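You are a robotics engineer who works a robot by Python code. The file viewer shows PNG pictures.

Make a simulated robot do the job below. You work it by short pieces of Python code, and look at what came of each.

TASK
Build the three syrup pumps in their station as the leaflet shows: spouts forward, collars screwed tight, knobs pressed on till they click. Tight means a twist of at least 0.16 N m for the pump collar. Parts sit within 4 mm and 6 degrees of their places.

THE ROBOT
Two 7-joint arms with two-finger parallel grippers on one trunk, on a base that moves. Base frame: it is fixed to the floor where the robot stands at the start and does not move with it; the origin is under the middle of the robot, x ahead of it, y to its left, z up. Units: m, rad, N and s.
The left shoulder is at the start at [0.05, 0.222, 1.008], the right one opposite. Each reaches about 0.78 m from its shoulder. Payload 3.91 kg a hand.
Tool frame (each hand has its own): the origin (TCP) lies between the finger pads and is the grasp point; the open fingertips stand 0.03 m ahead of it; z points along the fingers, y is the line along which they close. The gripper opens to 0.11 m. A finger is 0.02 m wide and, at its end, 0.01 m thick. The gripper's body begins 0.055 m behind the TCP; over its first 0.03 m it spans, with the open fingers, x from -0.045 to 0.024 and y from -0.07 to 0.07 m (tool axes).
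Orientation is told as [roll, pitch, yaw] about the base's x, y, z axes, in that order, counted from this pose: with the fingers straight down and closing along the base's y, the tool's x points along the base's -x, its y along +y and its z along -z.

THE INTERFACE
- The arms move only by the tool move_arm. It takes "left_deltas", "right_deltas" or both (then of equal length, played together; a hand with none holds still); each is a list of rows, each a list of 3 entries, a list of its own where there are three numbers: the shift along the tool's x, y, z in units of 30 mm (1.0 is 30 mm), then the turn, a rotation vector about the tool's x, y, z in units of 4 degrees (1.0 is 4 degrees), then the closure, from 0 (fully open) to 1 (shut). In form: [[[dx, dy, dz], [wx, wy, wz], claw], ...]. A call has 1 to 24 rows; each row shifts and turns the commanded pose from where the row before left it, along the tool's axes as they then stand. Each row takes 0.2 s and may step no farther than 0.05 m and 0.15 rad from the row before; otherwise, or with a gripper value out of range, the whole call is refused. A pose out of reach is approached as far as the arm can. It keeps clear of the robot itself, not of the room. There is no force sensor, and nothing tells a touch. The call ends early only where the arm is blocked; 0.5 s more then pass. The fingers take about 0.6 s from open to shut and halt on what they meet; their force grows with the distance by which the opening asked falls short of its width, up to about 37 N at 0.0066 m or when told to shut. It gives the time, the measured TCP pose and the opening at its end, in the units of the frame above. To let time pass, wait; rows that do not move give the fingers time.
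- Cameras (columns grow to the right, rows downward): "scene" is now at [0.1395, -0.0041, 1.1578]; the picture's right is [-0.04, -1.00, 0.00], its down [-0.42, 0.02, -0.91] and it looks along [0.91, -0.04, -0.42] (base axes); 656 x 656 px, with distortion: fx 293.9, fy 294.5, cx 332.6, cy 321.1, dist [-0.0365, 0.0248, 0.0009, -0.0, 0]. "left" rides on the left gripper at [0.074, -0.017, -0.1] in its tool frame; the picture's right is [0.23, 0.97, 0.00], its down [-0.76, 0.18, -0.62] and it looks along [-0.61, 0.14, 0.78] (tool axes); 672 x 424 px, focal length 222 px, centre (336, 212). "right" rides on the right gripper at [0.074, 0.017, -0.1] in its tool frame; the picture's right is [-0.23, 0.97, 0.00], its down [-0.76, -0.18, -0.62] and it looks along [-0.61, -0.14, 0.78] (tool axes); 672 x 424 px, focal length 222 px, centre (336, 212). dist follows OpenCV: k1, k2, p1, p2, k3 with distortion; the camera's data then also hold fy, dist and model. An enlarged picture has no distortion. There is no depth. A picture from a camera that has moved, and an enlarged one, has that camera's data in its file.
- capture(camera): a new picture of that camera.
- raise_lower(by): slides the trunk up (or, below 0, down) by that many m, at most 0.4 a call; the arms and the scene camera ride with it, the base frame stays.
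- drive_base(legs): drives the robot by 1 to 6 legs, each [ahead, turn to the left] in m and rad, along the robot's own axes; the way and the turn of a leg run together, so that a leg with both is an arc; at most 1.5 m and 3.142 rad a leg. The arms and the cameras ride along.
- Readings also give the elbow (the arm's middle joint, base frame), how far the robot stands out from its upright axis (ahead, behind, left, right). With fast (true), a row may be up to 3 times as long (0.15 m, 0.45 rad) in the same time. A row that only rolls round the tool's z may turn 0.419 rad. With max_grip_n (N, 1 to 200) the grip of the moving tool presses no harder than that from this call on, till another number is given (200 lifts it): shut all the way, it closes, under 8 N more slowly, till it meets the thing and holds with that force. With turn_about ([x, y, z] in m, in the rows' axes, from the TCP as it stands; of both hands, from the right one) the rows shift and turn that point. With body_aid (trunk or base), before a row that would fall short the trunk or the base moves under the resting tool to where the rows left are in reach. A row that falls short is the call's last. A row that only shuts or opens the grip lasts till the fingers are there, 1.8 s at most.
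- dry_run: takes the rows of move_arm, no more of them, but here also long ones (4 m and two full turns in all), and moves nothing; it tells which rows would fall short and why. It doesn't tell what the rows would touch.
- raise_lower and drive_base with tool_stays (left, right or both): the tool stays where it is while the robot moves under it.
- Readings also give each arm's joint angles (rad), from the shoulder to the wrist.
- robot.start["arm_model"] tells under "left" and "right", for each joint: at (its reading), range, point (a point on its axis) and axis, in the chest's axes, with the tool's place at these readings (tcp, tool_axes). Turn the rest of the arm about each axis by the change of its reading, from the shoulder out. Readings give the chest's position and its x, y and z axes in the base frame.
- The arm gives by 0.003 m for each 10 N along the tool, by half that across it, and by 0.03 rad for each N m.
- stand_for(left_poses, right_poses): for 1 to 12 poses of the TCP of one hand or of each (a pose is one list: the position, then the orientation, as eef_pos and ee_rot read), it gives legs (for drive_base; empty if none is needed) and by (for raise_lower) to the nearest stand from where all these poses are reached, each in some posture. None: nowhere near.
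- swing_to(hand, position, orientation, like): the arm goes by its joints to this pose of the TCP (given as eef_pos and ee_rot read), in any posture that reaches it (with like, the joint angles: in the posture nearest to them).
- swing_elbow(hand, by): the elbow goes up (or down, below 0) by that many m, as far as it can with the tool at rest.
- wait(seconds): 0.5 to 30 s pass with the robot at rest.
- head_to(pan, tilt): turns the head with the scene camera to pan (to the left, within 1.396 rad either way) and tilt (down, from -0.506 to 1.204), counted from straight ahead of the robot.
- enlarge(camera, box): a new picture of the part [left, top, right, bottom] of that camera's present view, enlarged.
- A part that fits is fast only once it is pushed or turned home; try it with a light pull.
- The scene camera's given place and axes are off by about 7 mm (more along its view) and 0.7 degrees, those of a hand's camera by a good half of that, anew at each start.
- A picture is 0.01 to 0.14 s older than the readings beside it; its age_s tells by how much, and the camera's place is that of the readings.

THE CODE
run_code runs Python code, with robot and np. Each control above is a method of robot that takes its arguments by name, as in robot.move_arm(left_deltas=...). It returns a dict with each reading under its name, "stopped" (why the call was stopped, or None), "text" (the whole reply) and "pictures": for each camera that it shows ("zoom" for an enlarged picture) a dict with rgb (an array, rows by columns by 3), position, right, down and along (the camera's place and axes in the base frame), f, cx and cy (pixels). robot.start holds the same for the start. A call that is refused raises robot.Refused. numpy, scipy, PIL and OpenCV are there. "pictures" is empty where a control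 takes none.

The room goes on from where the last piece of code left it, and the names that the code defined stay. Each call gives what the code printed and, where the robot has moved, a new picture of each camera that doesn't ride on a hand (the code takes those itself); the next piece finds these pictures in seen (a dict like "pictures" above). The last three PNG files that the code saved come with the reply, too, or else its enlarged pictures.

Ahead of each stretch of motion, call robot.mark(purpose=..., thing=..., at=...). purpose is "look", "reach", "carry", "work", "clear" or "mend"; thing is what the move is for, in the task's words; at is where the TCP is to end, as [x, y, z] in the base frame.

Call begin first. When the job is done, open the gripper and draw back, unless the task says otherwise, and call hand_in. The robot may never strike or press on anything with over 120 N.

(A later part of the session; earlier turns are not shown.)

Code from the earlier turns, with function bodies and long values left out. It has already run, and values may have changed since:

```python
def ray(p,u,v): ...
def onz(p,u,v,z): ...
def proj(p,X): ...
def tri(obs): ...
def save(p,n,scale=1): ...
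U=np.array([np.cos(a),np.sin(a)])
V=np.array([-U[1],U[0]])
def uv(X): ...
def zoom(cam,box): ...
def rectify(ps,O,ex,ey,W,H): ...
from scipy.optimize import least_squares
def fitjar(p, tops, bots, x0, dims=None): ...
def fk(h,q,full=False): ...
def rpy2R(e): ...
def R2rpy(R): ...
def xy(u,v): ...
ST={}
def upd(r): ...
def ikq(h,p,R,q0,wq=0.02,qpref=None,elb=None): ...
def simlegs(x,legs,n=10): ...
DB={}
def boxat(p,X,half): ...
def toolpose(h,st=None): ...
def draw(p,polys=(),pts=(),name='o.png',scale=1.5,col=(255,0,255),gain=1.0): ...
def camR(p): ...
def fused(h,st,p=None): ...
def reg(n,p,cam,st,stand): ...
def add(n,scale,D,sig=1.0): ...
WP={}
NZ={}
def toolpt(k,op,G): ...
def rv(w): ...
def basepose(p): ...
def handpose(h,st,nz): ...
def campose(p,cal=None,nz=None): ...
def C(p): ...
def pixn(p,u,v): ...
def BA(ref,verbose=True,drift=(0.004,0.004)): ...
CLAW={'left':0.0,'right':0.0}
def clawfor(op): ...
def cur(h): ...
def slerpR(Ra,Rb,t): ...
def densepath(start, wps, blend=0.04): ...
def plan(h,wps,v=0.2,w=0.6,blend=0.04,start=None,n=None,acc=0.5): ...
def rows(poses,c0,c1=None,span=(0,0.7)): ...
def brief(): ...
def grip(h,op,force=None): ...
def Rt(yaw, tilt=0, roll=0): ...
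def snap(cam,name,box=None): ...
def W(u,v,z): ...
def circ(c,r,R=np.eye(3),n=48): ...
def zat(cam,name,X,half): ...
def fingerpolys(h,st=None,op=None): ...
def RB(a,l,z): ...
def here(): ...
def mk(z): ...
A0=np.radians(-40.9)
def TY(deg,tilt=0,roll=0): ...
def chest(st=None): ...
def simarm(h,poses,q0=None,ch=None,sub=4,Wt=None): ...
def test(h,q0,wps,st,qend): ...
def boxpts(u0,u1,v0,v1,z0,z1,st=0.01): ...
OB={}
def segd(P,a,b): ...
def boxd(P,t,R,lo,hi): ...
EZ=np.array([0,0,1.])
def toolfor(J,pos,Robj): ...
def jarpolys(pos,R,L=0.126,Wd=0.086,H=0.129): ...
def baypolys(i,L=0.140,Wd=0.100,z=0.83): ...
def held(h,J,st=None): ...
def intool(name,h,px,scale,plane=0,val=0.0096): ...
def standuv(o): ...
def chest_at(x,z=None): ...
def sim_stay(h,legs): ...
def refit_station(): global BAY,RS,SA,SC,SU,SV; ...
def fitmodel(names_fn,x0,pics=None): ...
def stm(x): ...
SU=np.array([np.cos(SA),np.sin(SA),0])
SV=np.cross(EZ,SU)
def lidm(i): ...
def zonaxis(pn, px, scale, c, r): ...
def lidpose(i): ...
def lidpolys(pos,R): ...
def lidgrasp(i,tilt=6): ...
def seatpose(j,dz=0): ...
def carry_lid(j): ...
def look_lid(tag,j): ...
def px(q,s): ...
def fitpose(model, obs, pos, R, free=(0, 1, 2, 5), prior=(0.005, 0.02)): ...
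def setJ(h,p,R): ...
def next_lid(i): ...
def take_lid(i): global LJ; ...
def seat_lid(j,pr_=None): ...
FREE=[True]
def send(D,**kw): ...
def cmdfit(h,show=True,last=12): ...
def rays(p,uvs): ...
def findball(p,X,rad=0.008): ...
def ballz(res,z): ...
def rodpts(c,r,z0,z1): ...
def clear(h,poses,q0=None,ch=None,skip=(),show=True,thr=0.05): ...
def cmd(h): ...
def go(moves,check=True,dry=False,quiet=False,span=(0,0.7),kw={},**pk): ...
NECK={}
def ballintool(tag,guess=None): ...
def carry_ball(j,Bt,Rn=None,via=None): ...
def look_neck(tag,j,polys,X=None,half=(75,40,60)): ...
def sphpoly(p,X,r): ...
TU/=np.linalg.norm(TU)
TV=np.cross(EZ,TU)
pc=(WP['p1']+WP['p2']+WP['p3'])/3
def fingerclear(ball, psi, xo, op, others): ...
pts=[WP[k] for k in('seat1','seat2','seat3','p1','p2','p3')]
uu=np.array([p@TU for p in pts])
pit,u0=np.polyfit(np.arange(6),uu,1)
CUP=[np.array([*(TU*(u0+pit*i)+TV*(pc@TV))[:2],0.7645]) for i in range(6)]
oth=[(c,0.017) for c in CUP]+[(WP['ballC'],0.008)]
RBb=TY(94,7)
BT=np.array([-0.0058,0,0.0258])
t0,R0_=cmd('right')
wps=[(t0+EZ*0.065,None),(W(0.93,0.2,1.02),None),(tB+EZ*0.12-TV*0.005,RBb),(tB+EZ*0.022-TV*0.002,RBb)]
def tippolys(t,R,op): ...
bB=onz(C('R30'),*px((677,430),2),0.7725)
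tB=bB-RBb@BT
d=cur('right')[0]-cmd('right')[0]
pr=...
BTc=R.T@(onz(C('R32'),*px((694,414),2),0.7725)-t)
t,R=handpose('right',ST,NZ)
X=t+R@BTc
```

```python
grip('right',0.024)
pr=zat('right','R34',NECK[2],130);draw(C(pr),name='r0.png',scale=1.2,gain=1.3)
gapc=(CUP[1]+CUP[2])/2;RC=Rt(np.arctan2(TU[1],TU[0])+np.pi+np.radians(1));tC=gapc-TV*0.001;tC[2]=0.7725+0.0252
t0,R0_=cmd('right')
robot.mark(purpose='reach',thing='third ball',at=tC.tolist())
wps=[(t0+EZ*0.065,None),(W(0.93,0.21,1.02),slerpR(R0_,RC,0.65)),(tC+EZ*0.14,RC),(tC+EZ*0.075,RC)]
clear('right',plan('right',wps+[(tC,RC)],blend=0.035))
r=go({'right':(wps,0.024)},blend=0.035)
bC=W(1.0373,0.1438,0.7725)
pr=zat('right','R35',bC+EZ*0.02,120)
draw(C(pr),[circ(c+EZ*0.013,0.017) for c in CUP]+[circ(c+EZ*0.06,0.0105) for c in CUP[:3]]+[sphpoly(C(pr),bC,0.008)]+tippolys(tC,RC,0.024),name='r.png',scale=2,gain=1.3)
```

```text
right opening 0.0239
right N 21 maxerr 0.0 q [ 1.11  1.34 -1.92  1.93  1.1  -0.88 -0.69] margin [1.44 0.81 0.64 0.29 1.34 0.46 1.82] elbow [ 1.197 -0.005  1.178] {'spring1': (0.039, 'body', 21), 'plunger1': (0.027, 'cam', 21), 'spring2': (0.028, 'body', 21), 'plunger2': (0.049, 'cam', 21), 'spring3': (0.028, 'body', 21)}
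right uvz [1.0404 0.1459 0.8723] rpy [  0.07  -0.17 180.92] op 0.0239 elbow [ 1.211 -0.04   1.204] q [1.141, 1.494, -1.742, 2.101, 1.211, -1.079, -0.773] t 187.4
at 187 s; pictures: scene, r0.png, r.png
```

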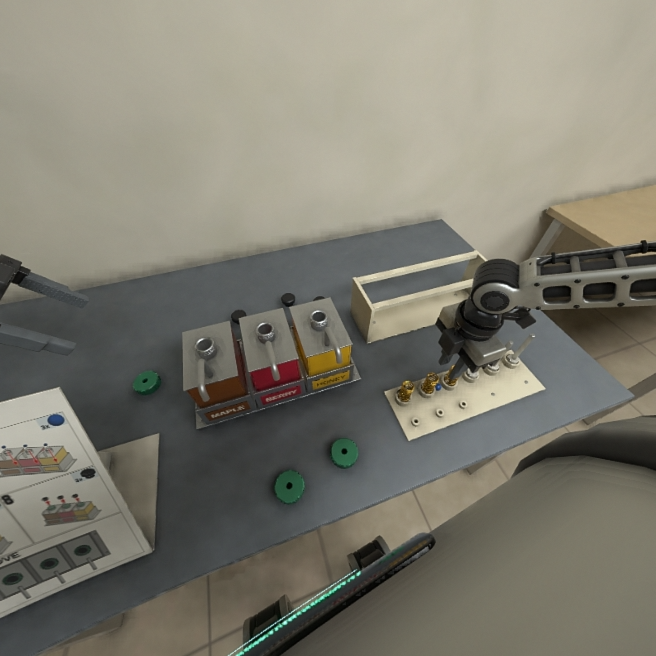

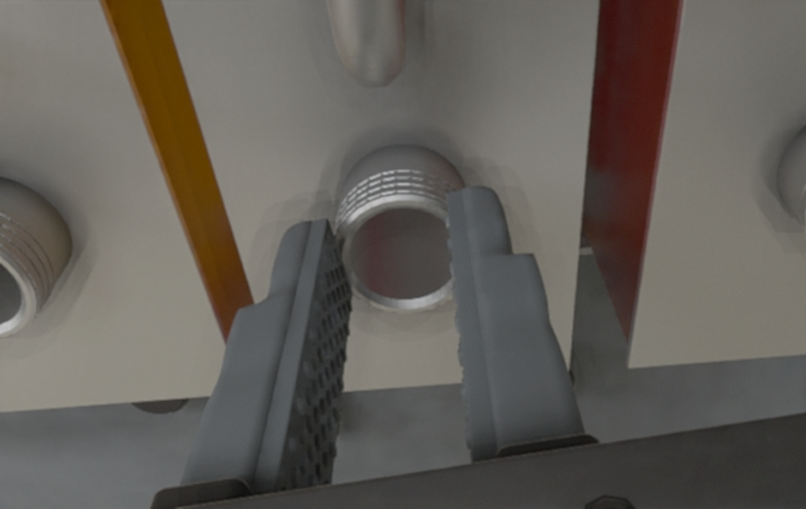

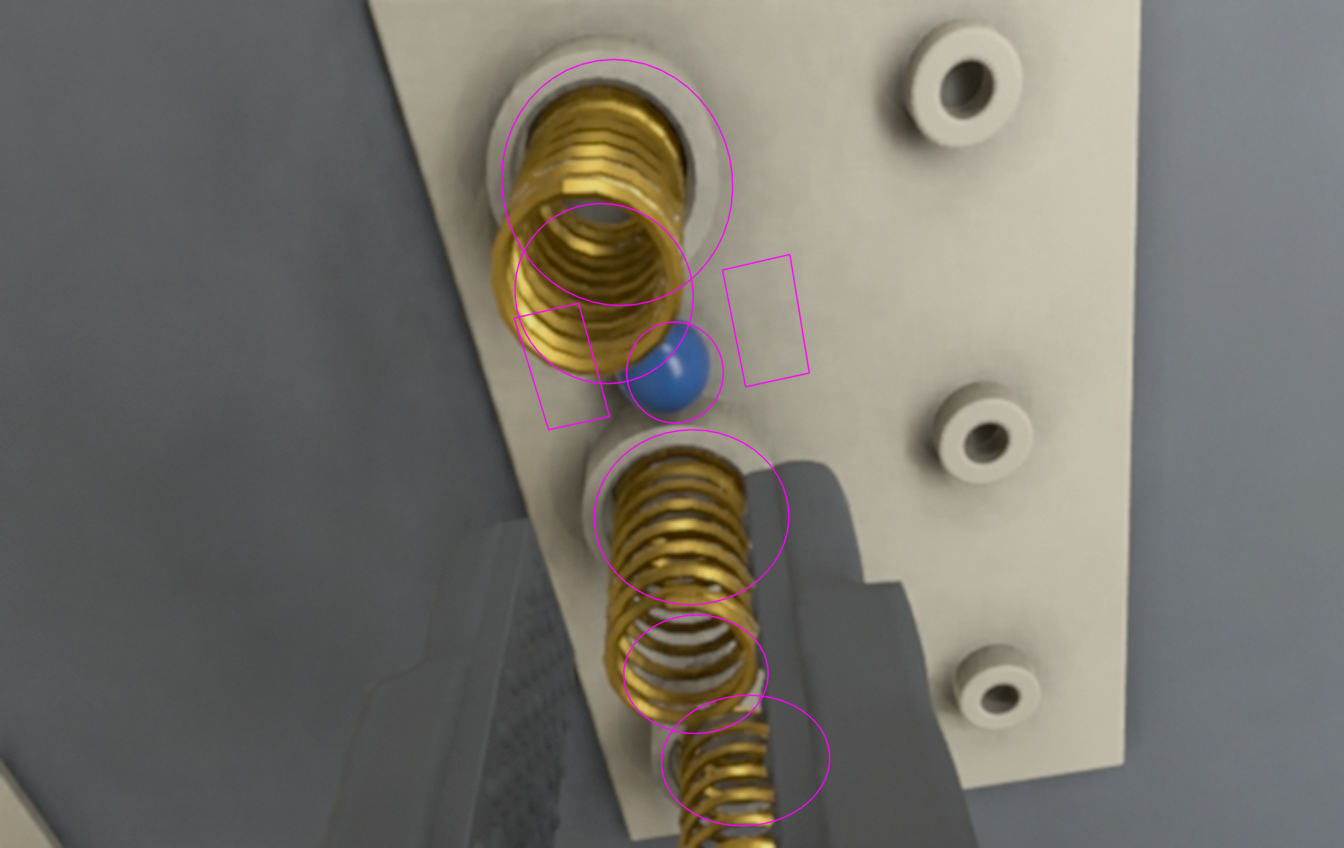

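```python
def viewoffset(pn,scale,D,rot=False):
    p=C(pn);X0=np.mean([WP[k] for k in D],0)
    def res(x): return np.concatenate([proj(p,X0+rv([0,0,x[3]])@(WP[k]-X0)+x[:3])[0]-px(q,scale) for k,q in D.items()]+[x[:3]/0.003,[x[3]/0.005]])
    so=least_squares(res,np.zeros(4),x_scale=0.001);d=so.x[:3]
    print('view offset mm',(np.r_[d[:2]@U,d[:2]@V,d[2]]*1000).round(2),'yaw',round(np.degrees(so.x[3]),2),'max px',np.abs(so.fun).max().round(2));return d
D35=dict(seat3=(967,88),seat2=(987,441),seat1=(1000,698),trayFL=(1124,765),trayBL=(632,840))
d35=viewoffset('R35',2,D35)
d30=viewoffset('R30',2,dict(seat3=(313,212),seat2=(877,123),ballB=(677,430),ballC=(694,564)))
d31=viewoffset('R31',2,dict(seat3=(258,181),seat2=(897,86),ballB=(672,413),ballC=(692,550)))
print('ball',uv(onz(C('R35'),*px((663,365),2),0.7725+d35[2])))
pr=DB['R35']
draw(C(pr),[circ(c+d35+EZ*0.013,0.017) for c in CUP]+[circ(c+d35+EZ*0.013,0.0125) for c in CUP]+[circ(c+d35+EZ*0.06,0.0105) for c in CUP[:3]]+[sphpoly(C(pr),bC+d35,0.008)],name='r.png',scale=2,gain=1.3)
cmdfit('right')
```

```text
view offset mm [1.39 0.8  0.1 ] yaw 0.17 max px 2.45
view offset mm [-0.4   1.51 -0.87] yaw 0.07 max px 1.05
view offset mm [-0.33 -0.44 -0.56] yaw -0.01 max px 0.59
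ball [1.039  0.1454 0.7726]
158.2 False [ 0.4  0.  -0.3] [ 0.1 -4.1 -0.4]
162.2 True [ 1.1 -0.5 -0.2] [0.  1.5 1.1]
164.0 True [ 0.3 -1.3  0. ] [-0.5  1.7  2.4]
165.4 True [-0.3 -1.3 -0.1] [-0.3  1.4  3.5]
170.3 True [-0.9 -0.1  0.6] [ 2.  -1.9 -0.6]
170.8 True [-0.8 -0.   0.6] [ 2.  -1.9 -0.6]
175.6 True [0.6 1.9 0.9] [0.1 0.3 1.5]
177.2 False [-0.5 -1.4 -0.6] [-0.2 -0.1  1.1]
178.2 False [-1.2 -0.6 -0.9] [-1.1 -0.1  1.3]
181.9 True [-0.6  0.9  0.3] [-1.3 -2.5  2.7]
182.5 True [0.  0.9 0.3] [-0.1 -2.6  3.2]
187.4 True [-0.   0.9 -0.3] [1.1 2.6 1. ]
at 187 s; pictures: r.png
```

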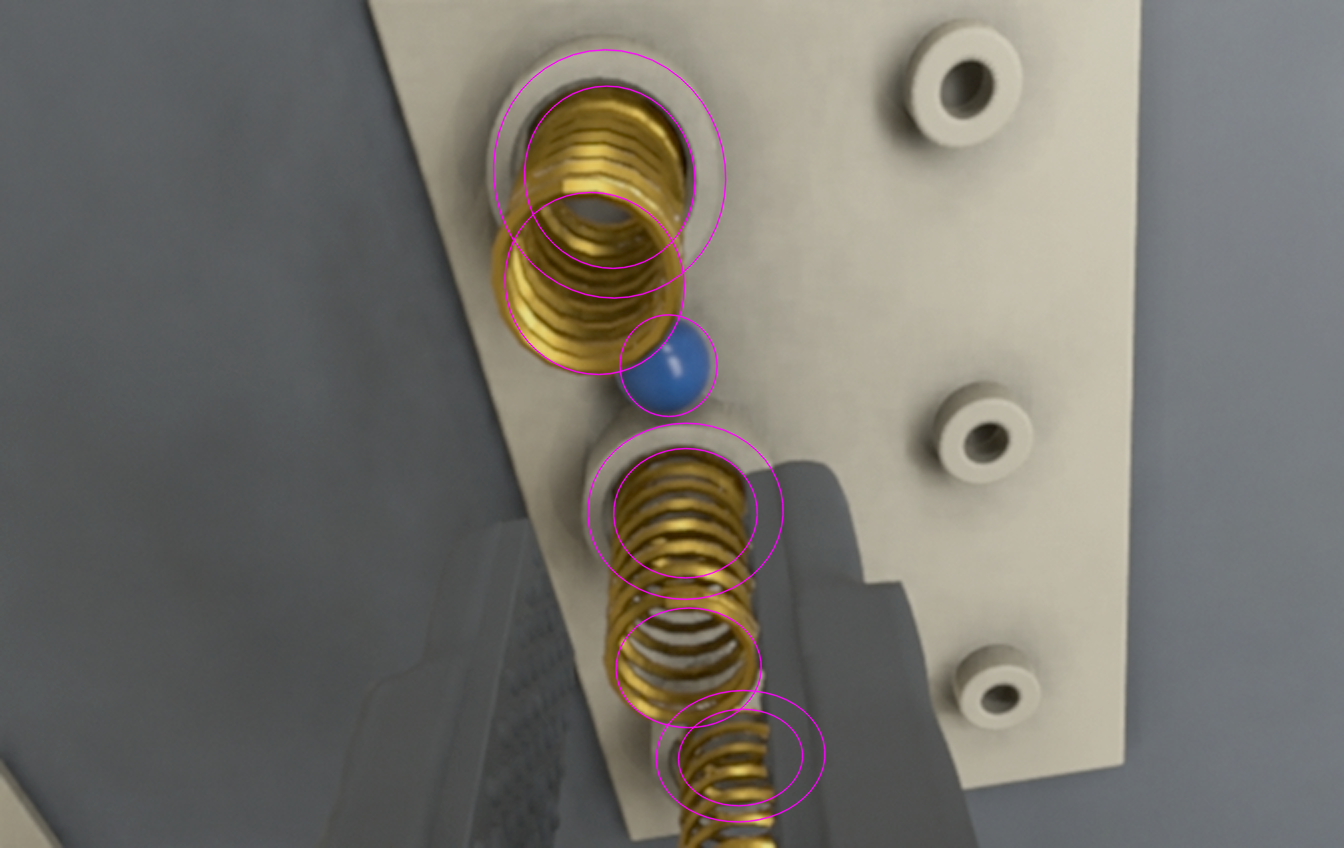

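```python
CUP=[c+TV*0.0007 for c in CUP]
def relgo(h,wps,op=None,quiet=False,span=(0,0.7),kw={},**pk):
    # waypoints given in the frame of the present hand picture
    st=handpose(h,ST,NZ) if any(p['cam']==h and p['st']['t']==ST['t'] for p in DB.values()) else cur(h)
    D={h:rows(plan(h,wps,start=st,**pk),CLAW[h],None if op is None else clawfor(op),span)}
    r=send(D,**kw)
    if not quiet:
        t,R=cur(h);d=t-cmd(h)[0];print(h,'uvz',uv(t),'rpy',np.degrees(R2rpy(R)-[0,0,A0]).round(2),'op',ST[h+'_opening'],'lag',(np.r_[d[:2]@U,d[:2]@V,d[2]]*1000).round(1),'q',ST[h+'_joint angles'],'t',ST['t'])
    return r
tC=(CUP[1]+CUP[2])/2-TV*0.0012+d35*0.8;tC[2]=0.7725+0.0252
FREE[0]=False
r=relgo('right',[(tC+EZ*0.062,RC),(tC,RC)],v=0.05,blend=0.004)
pr=zat('right','R36',bC,100);draw(C(pr),[circ(c+EZ*0.013,0.017) for c in CUP]+[sphpoly(C(pr),bC,0.008)]+tippolys(*handpose('right',ST,NZ),0.024),name='r.png',scale=2,gain=1.3)
ps=zat('scene','S36',bC+EZ*0.02,40);draw(C(ps),[sphpoly(C(ps),bC,0.008)],name='z1.png',scale=1.5,gain=1.2)
```

```text
right uvz [1.0415 0.1459 0.7976] rpy [ -0.14   0.24 180.86] op 0.0239 lag [ 0.6  0.3 -1.1] q [1.105, 1.344, -1.918, 1.929, 1.101, -0.885, -0.696] t 189.9
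at 190 s; pictures: scene, r.png, z1.png
```

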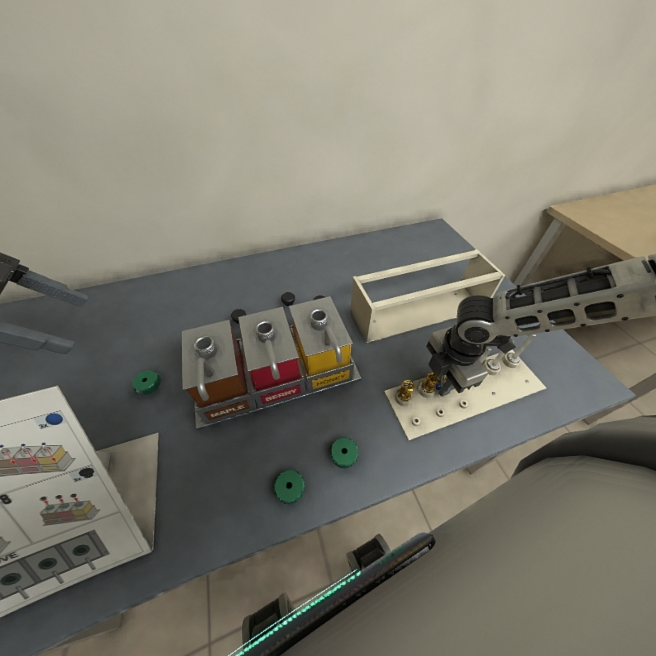

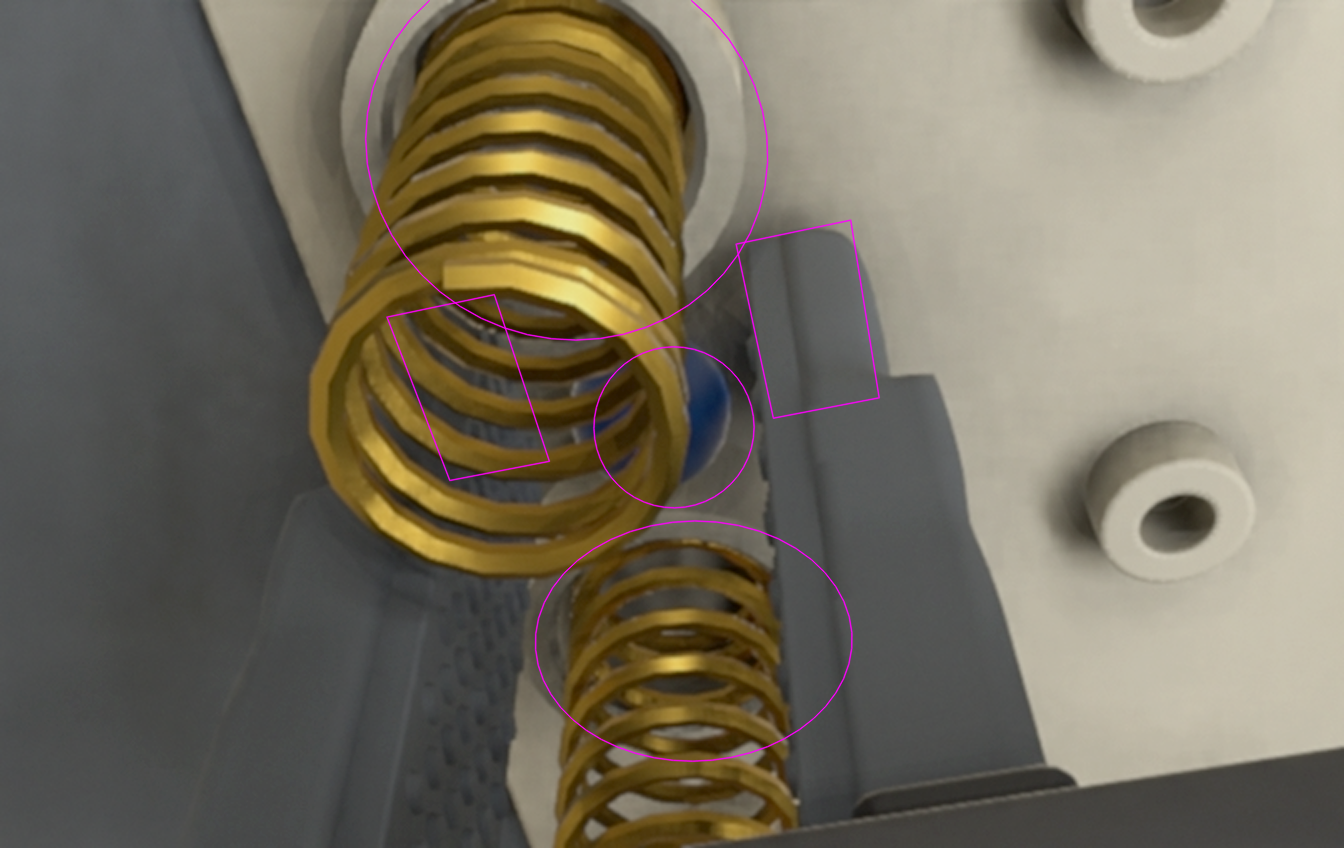

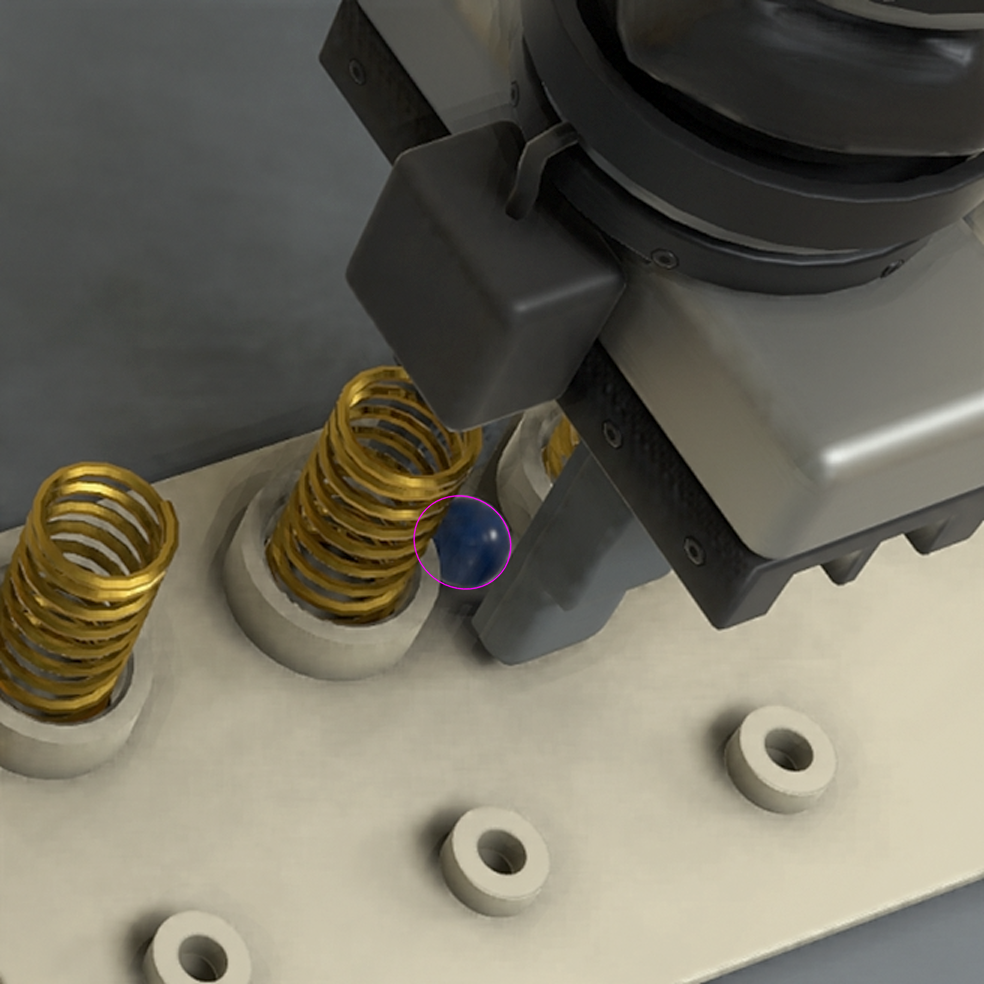

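```python
grip('right',0)
FREE[0]=True
if 0.013<ST['right_opening']<0.0165:
    t0,R0_=cmd('right');BTc=np.array([-0.003,0,0.025]);Rn=TY(170);tn=NECK[3]+EZ*0.009-Rn@BTc
    robot.mark(purpose='carry',thing='ball',at=tn.tolist())
    wps=[(t0+EZ*0.13,None),(W(0.92,0.24,1.02),Rn),(tn+EZ*0.06,Rn),(tn,Rn)]
    clear('right',plan('right',wps,blend=0.035))
    r=go({'right':(wps,None)},blend=0.035,v=0.17)
    snap('right','tmp');t,R=handpose('right',ST,NZ);X=t+R@BTc;print(uv(X),uv(NECK[3]))
    look_neck('37',3,[circ(X,0.008),np.array([X,X-EZ*0.009])])
```

```text
right opening 0.0148
right N 14 maxerr 0.0 q [ 1.43  0.7  -1.63  1.69  1.45 -1.44 -0.28] margin [1.43 1.01 0.65 0.31 1.32 0.46 2.21] elbow [1.071 0.146 1.187] {'spring1': (0.046, 'body', 1), 'plunger1': (0.036, 'cam', 1), 'spring2': (0.036, 'body', 1), 'spring3': (0.036, 'body', 1)}
right uvz [0.8253 0.2897 0.9566] rpy [  0.01  -0.22 170.29] op 0.0148 elbow [1.07  0.143 1.193] q [1.414, 0.705, -1.627, 1.684, 1.435, -1.424, -0.295] t 194.5
[0.8226 0.2904 0.9308] [0.8213 0.2905 0.9223]
at 194 s; pictures: scene, r.png, z1.png, l.png
```

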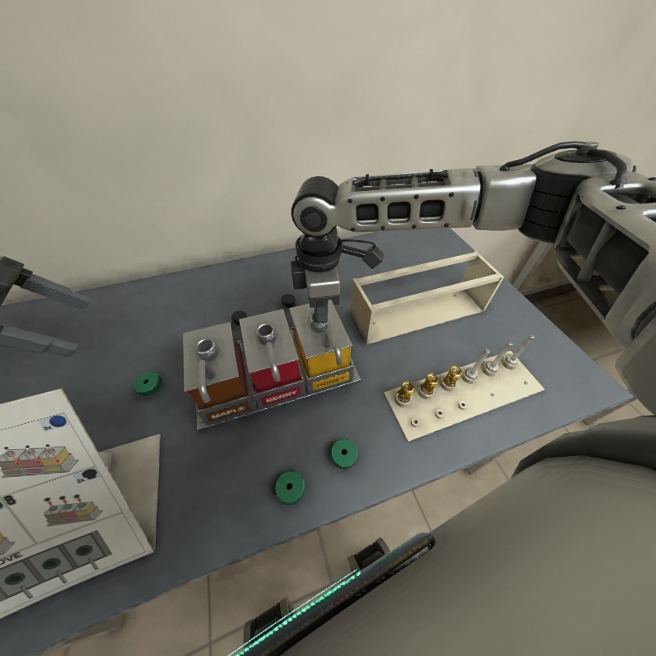

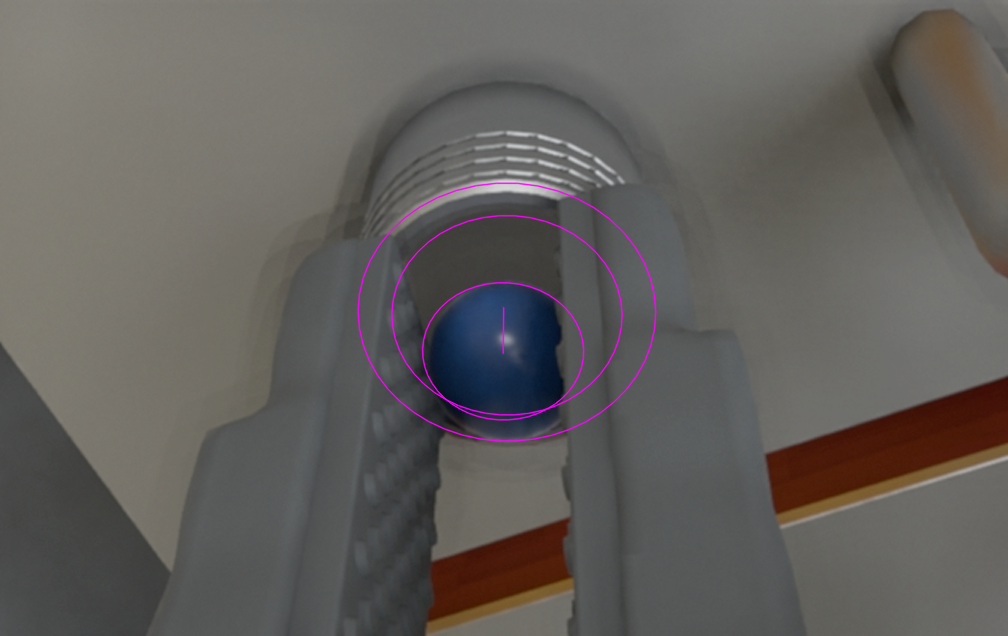

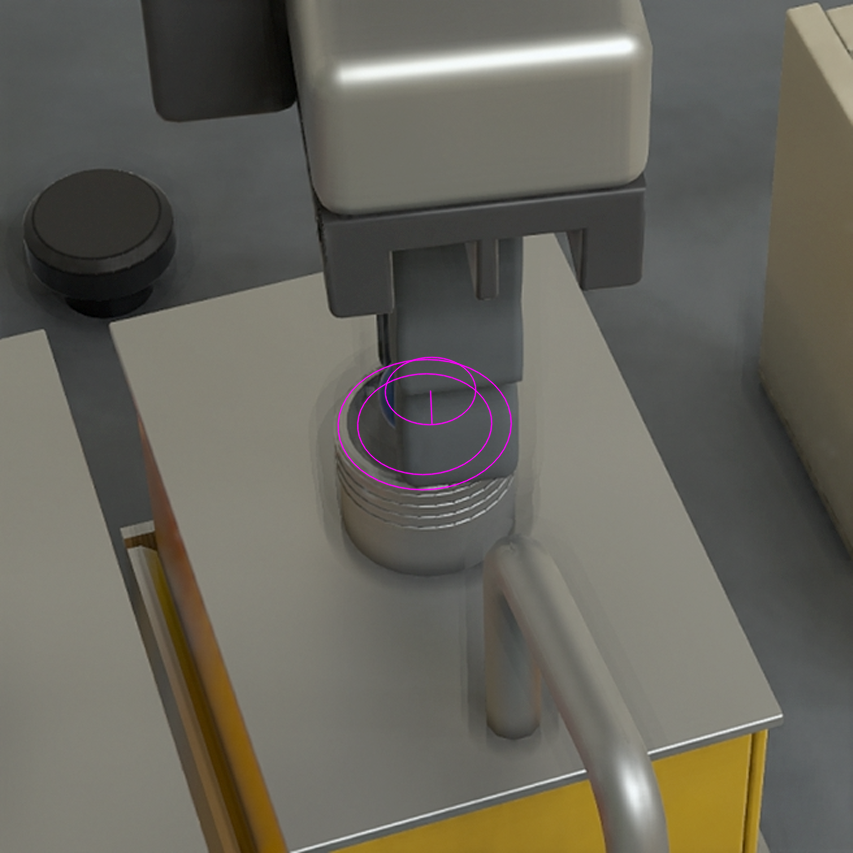

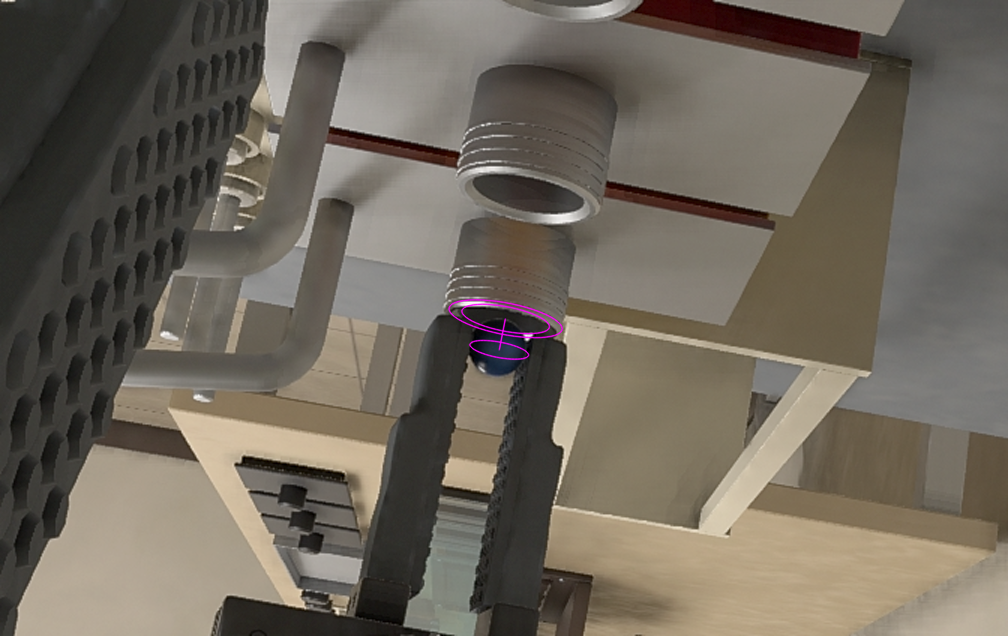

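```python
grip('right',0.025)
pr=zat('right','R38',NECK[3],130);draw(C(pr),name='r0.png',scale=1.2,gain=1.3)
SPH=0.060;RSP=Rt(np.arctan2(TU[1],TU[0])+np.radians(172))
def reach_part(i,ztcp,thing,op,up=0.06,over=0.03):
    t0,R0_=cmd('right');tg=CUP[i].copy();tg[2]=ztcp
    robot.mark(purpose='reach',thing=thing,at=tg.tolist())
    top=t0+EZ*up
    wps=[(top,None),(np.array([*(tg[:2]*0.55+t0[:2]*0.45),max(top[2],1.005)]),RSP),(tg+EZ*(over+0.07),RSP),(tg+EZ*over,RSP)]
    clear('right',plan('right',wps+[(tg,RSP)],blend=0.035),skip=['spring%d'%(i+1),'plunger%d'%(i-2)])
    r=go({'right':(wps,op)},blend=0.035,span=(0.2,0.8));return tg
tg=reach_part(2,0.8365,'first spring',0.036,over=0.028)
def springpolys(base,R=np.eye(3),r=0.011): return [circ(base+R[:,2]*SPH,r,R),circ(base+R[:,2]*0.002,r,R)]
pr=zat('right','R39',CUP[2]+EZ*0.03,100);draw(C(pr),springpolys(CUP[2])+[circ(CUP[2]+EZ*0.013,0.017)],name='r.png',scale=2,gain=1.2)
ps=zat('scene','S39',CUP[2]+EZ*0.04,40);draw(C(ps),springpolys(CUP[2])+springpolys(CUP[1]),name='z1.png',scale=1.5,gain=1.2)
```

```text
right opening 0.0248
right N 14 maxerr 0.0 q [ 1.17  1.46 -1.89  1.96  1.2  -0.94 -0.68] margin [1.45 0.96 0.68 0.35 1.34 0.47 2.26] elbow [ 1.209 -0.034  1.202] {'plunger1': (0.033, 'body', 14)}
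right uvz [1.0666 0.1477 0.8632] rpy [ -0.13  -0.17 171.95] op 0.0355 elbow [ 1.214 -0.047  1.211] q [1.138, 1.518, -1.778, 2.025, 1.234, -1.012, -0.71] t 198.6
at 199 s; pictures: scene, r0.png, r.png, z1.png
```

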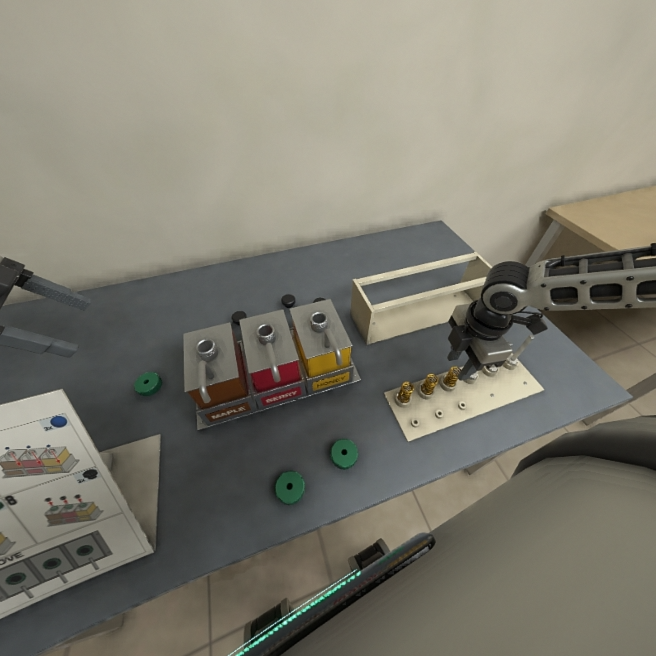

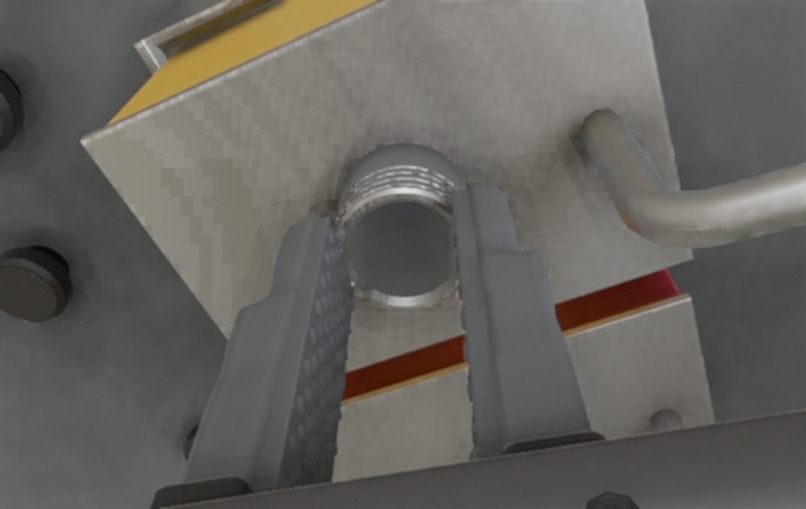

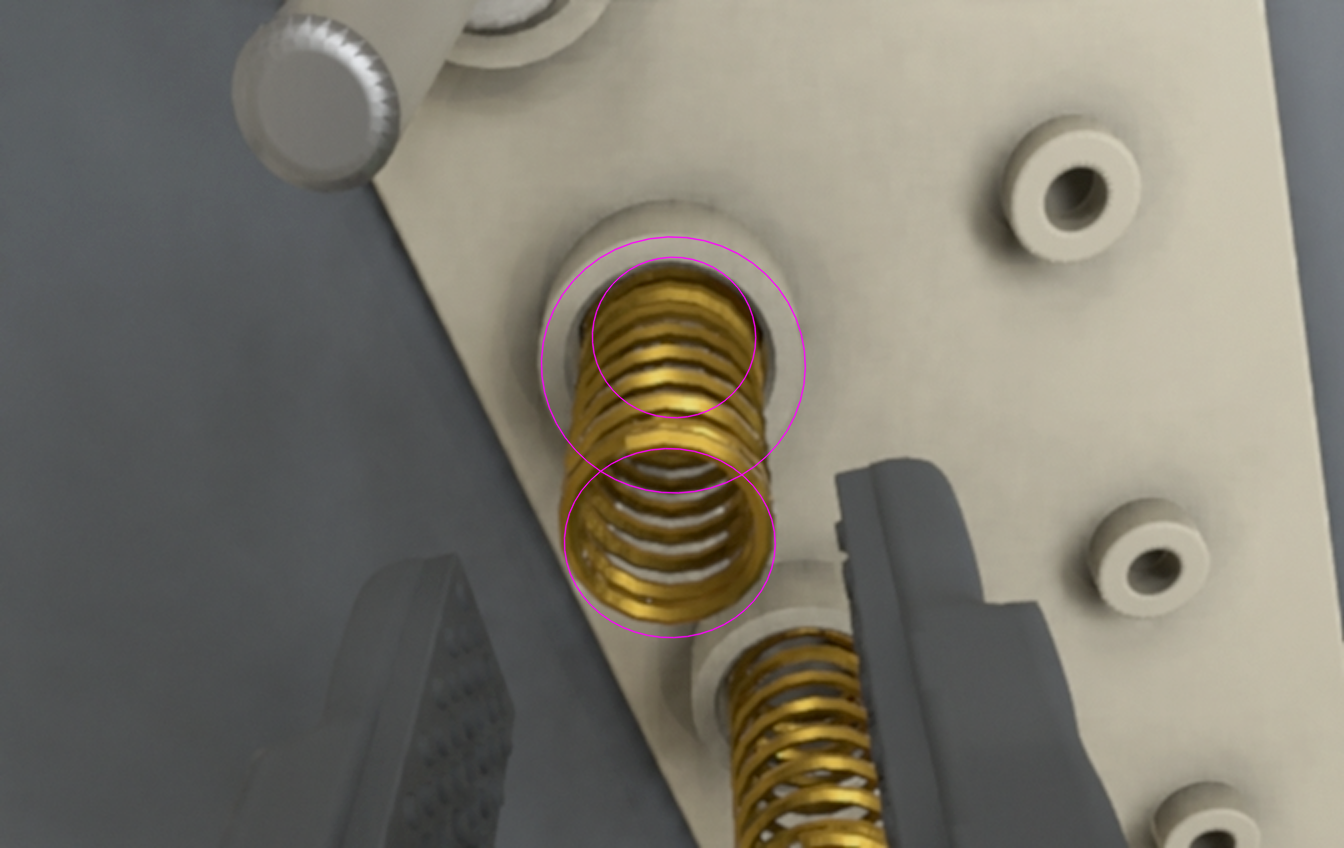

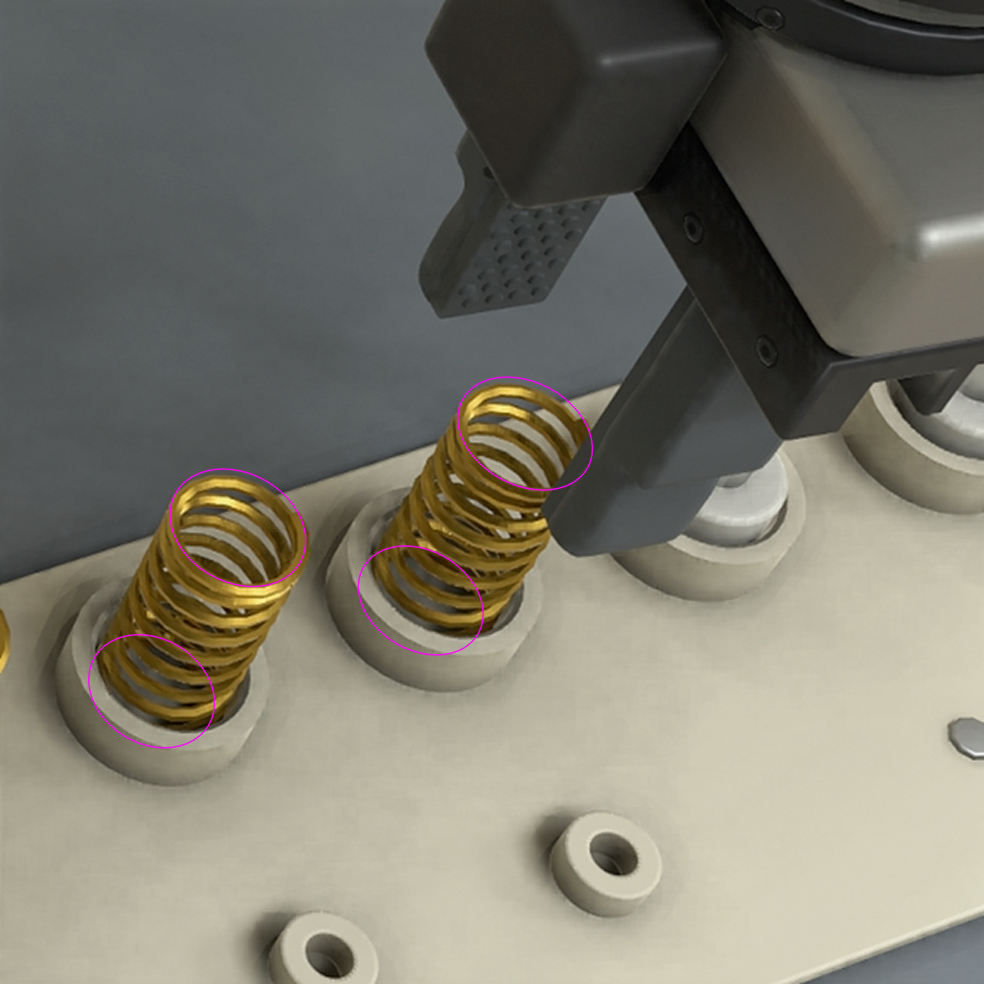

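```python
SPH=0.058
def take_spring(i,tag,D=None):
    global SJ
    d=viewoffset(tag,2,D) if D else np.zeros(3)
    tg=CUP[i]+d;tg[2]=0.8345
    relgo('right',[(tg+EZ*0.02,RSP),(tg,RSP)],op=0.032,v=0.06,blend=0.004)
    grip('right',0,force=10)
    p=zat('right',tag+'g',CUP[i]+EZ*0.035,100);t,R=handpose('right',ST,NZ)
    SJ=(np.array([0,0,0.070]),R.T@np.eye(3));SJ=(R.T@np.array([0,0,-0.070]),R.T)
    draw(C(p),springpolys(*held('right',SJ))+[circ(held('right',SJ)[0]+EZ*0.013,0.017)],name='r0.png',scale=1.5,gain=1.2)
    OB.pop('spring%d'%(i+1),None)
    assert 0.018<ST['right_opening']<0.024,ST['right_opening']
def carry_part(j,J,thing,gap=0.006,lift=0.12,ztop=None,v=0.18):
    t0,R0_=cmd('right');tb,Rb=toolfor(J,NECK[j]+EZ*gap,np.eye(3))
    robot.mark(purpose='carry',thing=thing,at=tb.tolist())
    zt=tb[2]+0.05 if ztop is None else ztop
    wps=[(t0+EZ*lift,None),(np.array([*(tb[:2]*0.35+t0[:2]*0.65+TV[:2]*0.04),zt]),Rb),(np.array([tb[0],tb[1],zt]),Rb),(tb,Rb)]
    ps_=plan('right',wps,blend=0.03,start=(t0,R0_));clear('right',ps_)
    low=min([(np.linalg.norm(P-(t+R@J[0]),axis=1).min()-0.012,n) for t,R in ps_[4:-3] for n,P in OB.items()]);print('part clearance',low)
    assert low[0]>0.005
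    return go({'right':(wps,None)},blend=0.03,v=v)
take_spring(2,'R39',dict(seat3=(1076,198),seat2=(1153,570),p1=(316,108)))
r=carry_part(1,SJ,'spring')
snap('right','tmp');b,Rb=held('right',SJ);print(uv(b),uv(NECK[1]))
look_neck('40',1,springpolys(b,Rb),X=NECK[1]+EZ*0.02,half=(75,40,65))
```

```text
view offset mm [ 0.44  0.32 -0.42] yaw 0.19 max px 0.66
right uvz [1.0697 0.1466 0.8348] rpy [ -0.04   0.09 171.86] op 0.0327 lag [ 0.1  0.1 -0.9] q [1.084, 1.466, -1.808, 1.96, 1.192, -0.937, -0.688] t 199.9
right opening 0.0229
right N 20 maxerr 0.0 q [ 1.46  0.03 -1.54  1.17  1.46 -1.55 -0.18] margin [1.43 0.43 0.77 0.33 1.31 0.36 2.23] elbow [0.878 0.183 1.197] {'plunger1': (0.037, 'body', 1)}
part clearance (np.float64(0.008487790292780881), 'pumps')
right uvz [0.6111 0.294  0.9987] rpy [  0.     0.1  171.92] op 0.0229 elbow [0.875 0.183 1.201] q [1.475, 0.031, -1.574, 1.168, 1.484, -1.529, -0.178] t 205.7
[0.6119 0.2934 0.928 ] [0.6114 0.2925 0.9222]
at 206 s; pictures: scene, r.png, z1.png, l.png
```

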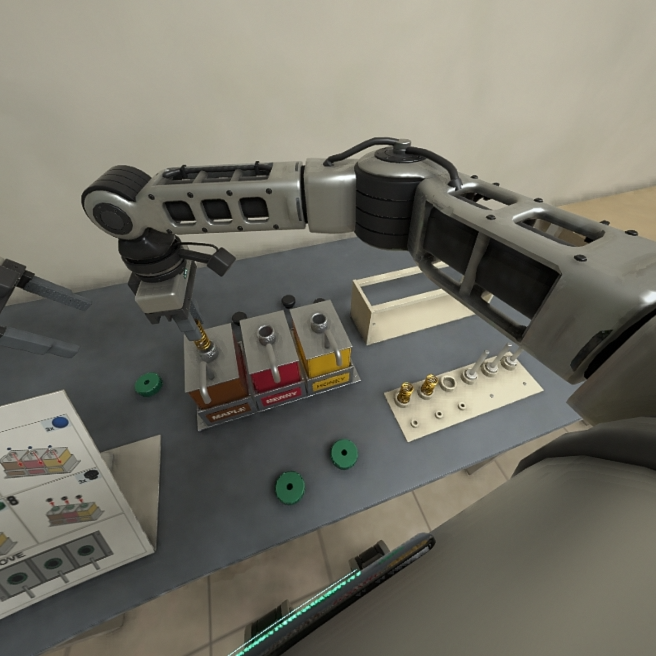

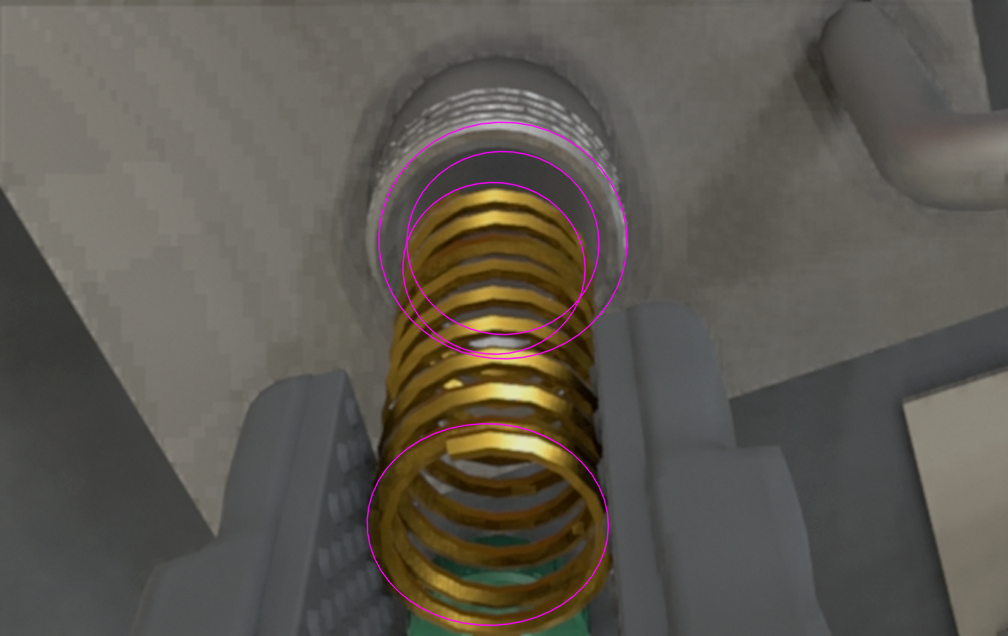

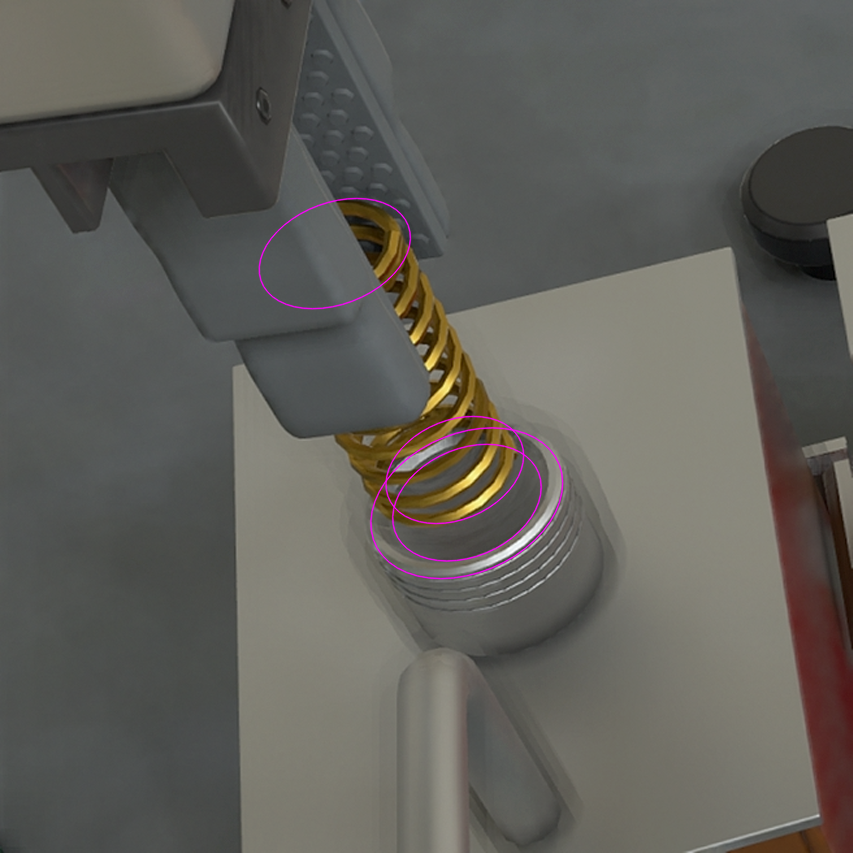

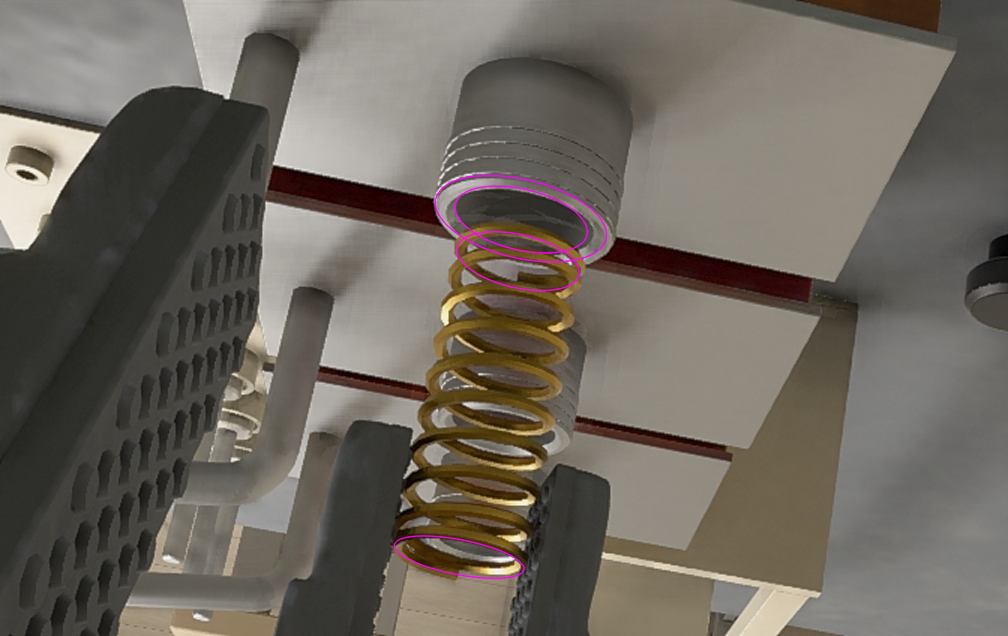

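```python
def insert(du,dv,dz,v=0.04,op=None,first=0.002):
    t,R=cur('right');d=SU*du+SV*dv
    D={'right':rows(plan('right',[(t+d-EZ*first,R),(t+d-EZ*dz,R)],start=(t,R),v=v,blend=0.001),CLAW['right'])}
    r=send(D);t,R=cur('right');d=t-cmd('right')[0];lag=np.r_[d[:2]@U,d[:2]@V,d[2]]*1000
    print('uvz',uv(t),'lag',lag.round(1),'op',ST['right_opening']);return lag
FREE[0]=False
lag=insert(0.0006,-0.0005,0.042)
pl=zat('left','L41',NECK[1]+EZ*0.005,65);draw(C(pl),springpolys(*held('right',SJ)),name='l0.png',scale=1.2,gain=1.3)
```

```text
uvz [0.6114 0.2916 0.9564] lag [-0.5 -0.6  0.2] op 0.0229
at 208 s; pictures: scene, l0.png
```

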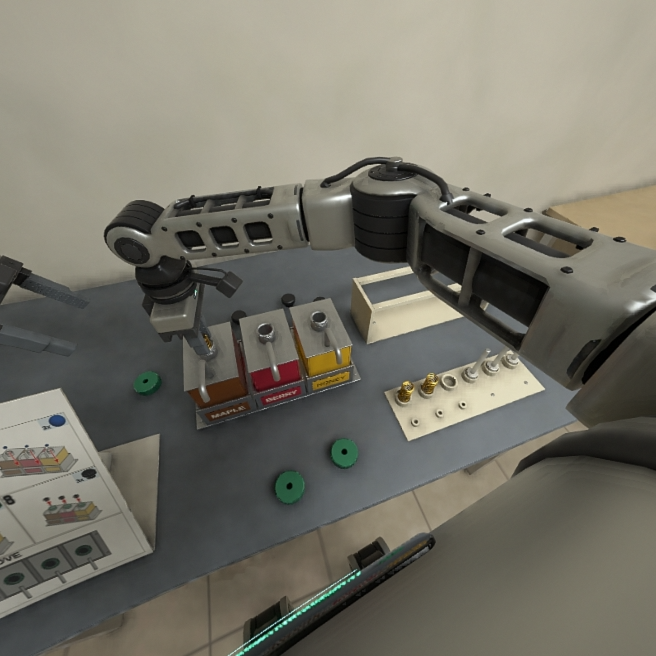

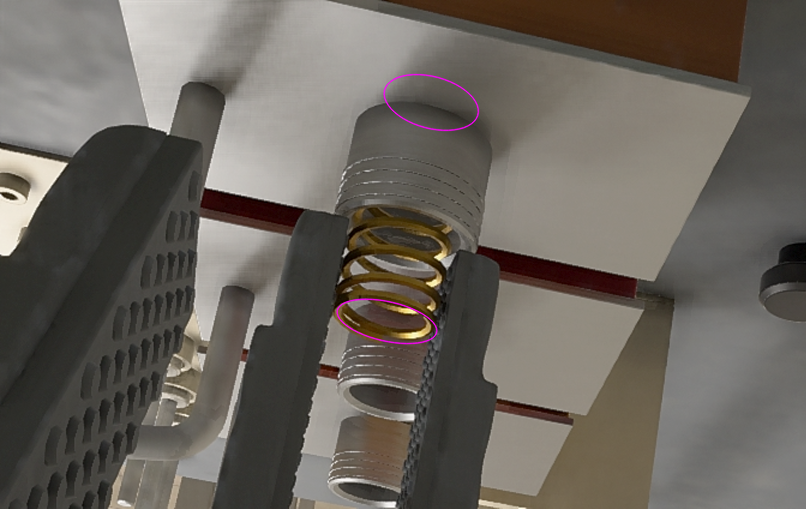

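```python
grip('right',0.033);FREE[0]=True
pr=zat('right','R42',NECK[1],130);draw(C(pr),name='r0.png',scale=1.2,gain=1.3)
tg=reach_part(1,0.8345,'second spring',0.036,over=0.028)
pr=zat('right','R43',CUP[1]+EZ*0.03,100);draw(C(pr),springpolys(CUP[1])+[circ(CUP[1]+EZ*0.013,0.017)],[WP[k] for k in('seat1','seat2','seat3')],name='r.png',scale=2,gain=1.2)
```

```text
right opening 0.0329
right N 18 maxerr 0.0 q [ 1.16  1.35 -1.89  2.05  1.11 -1.   -0.46] margin [1.44 0.43 0.68 0.26 1.33 0.46 2.48] elbow [ 1.198 -0.003  1.187] {}
right uvz [1.0113 0.1479 0.8621] rpy [ -0.24  -0.04 171.98] op 0.0353 elbow [ 1.202 -0.014  1.196] q [1.114, 1.395, -1.763, 2.105, 1.131, -1.072, -0.485] t 211.8
at 212 s; pictures: scene, r0.png, r.png
```

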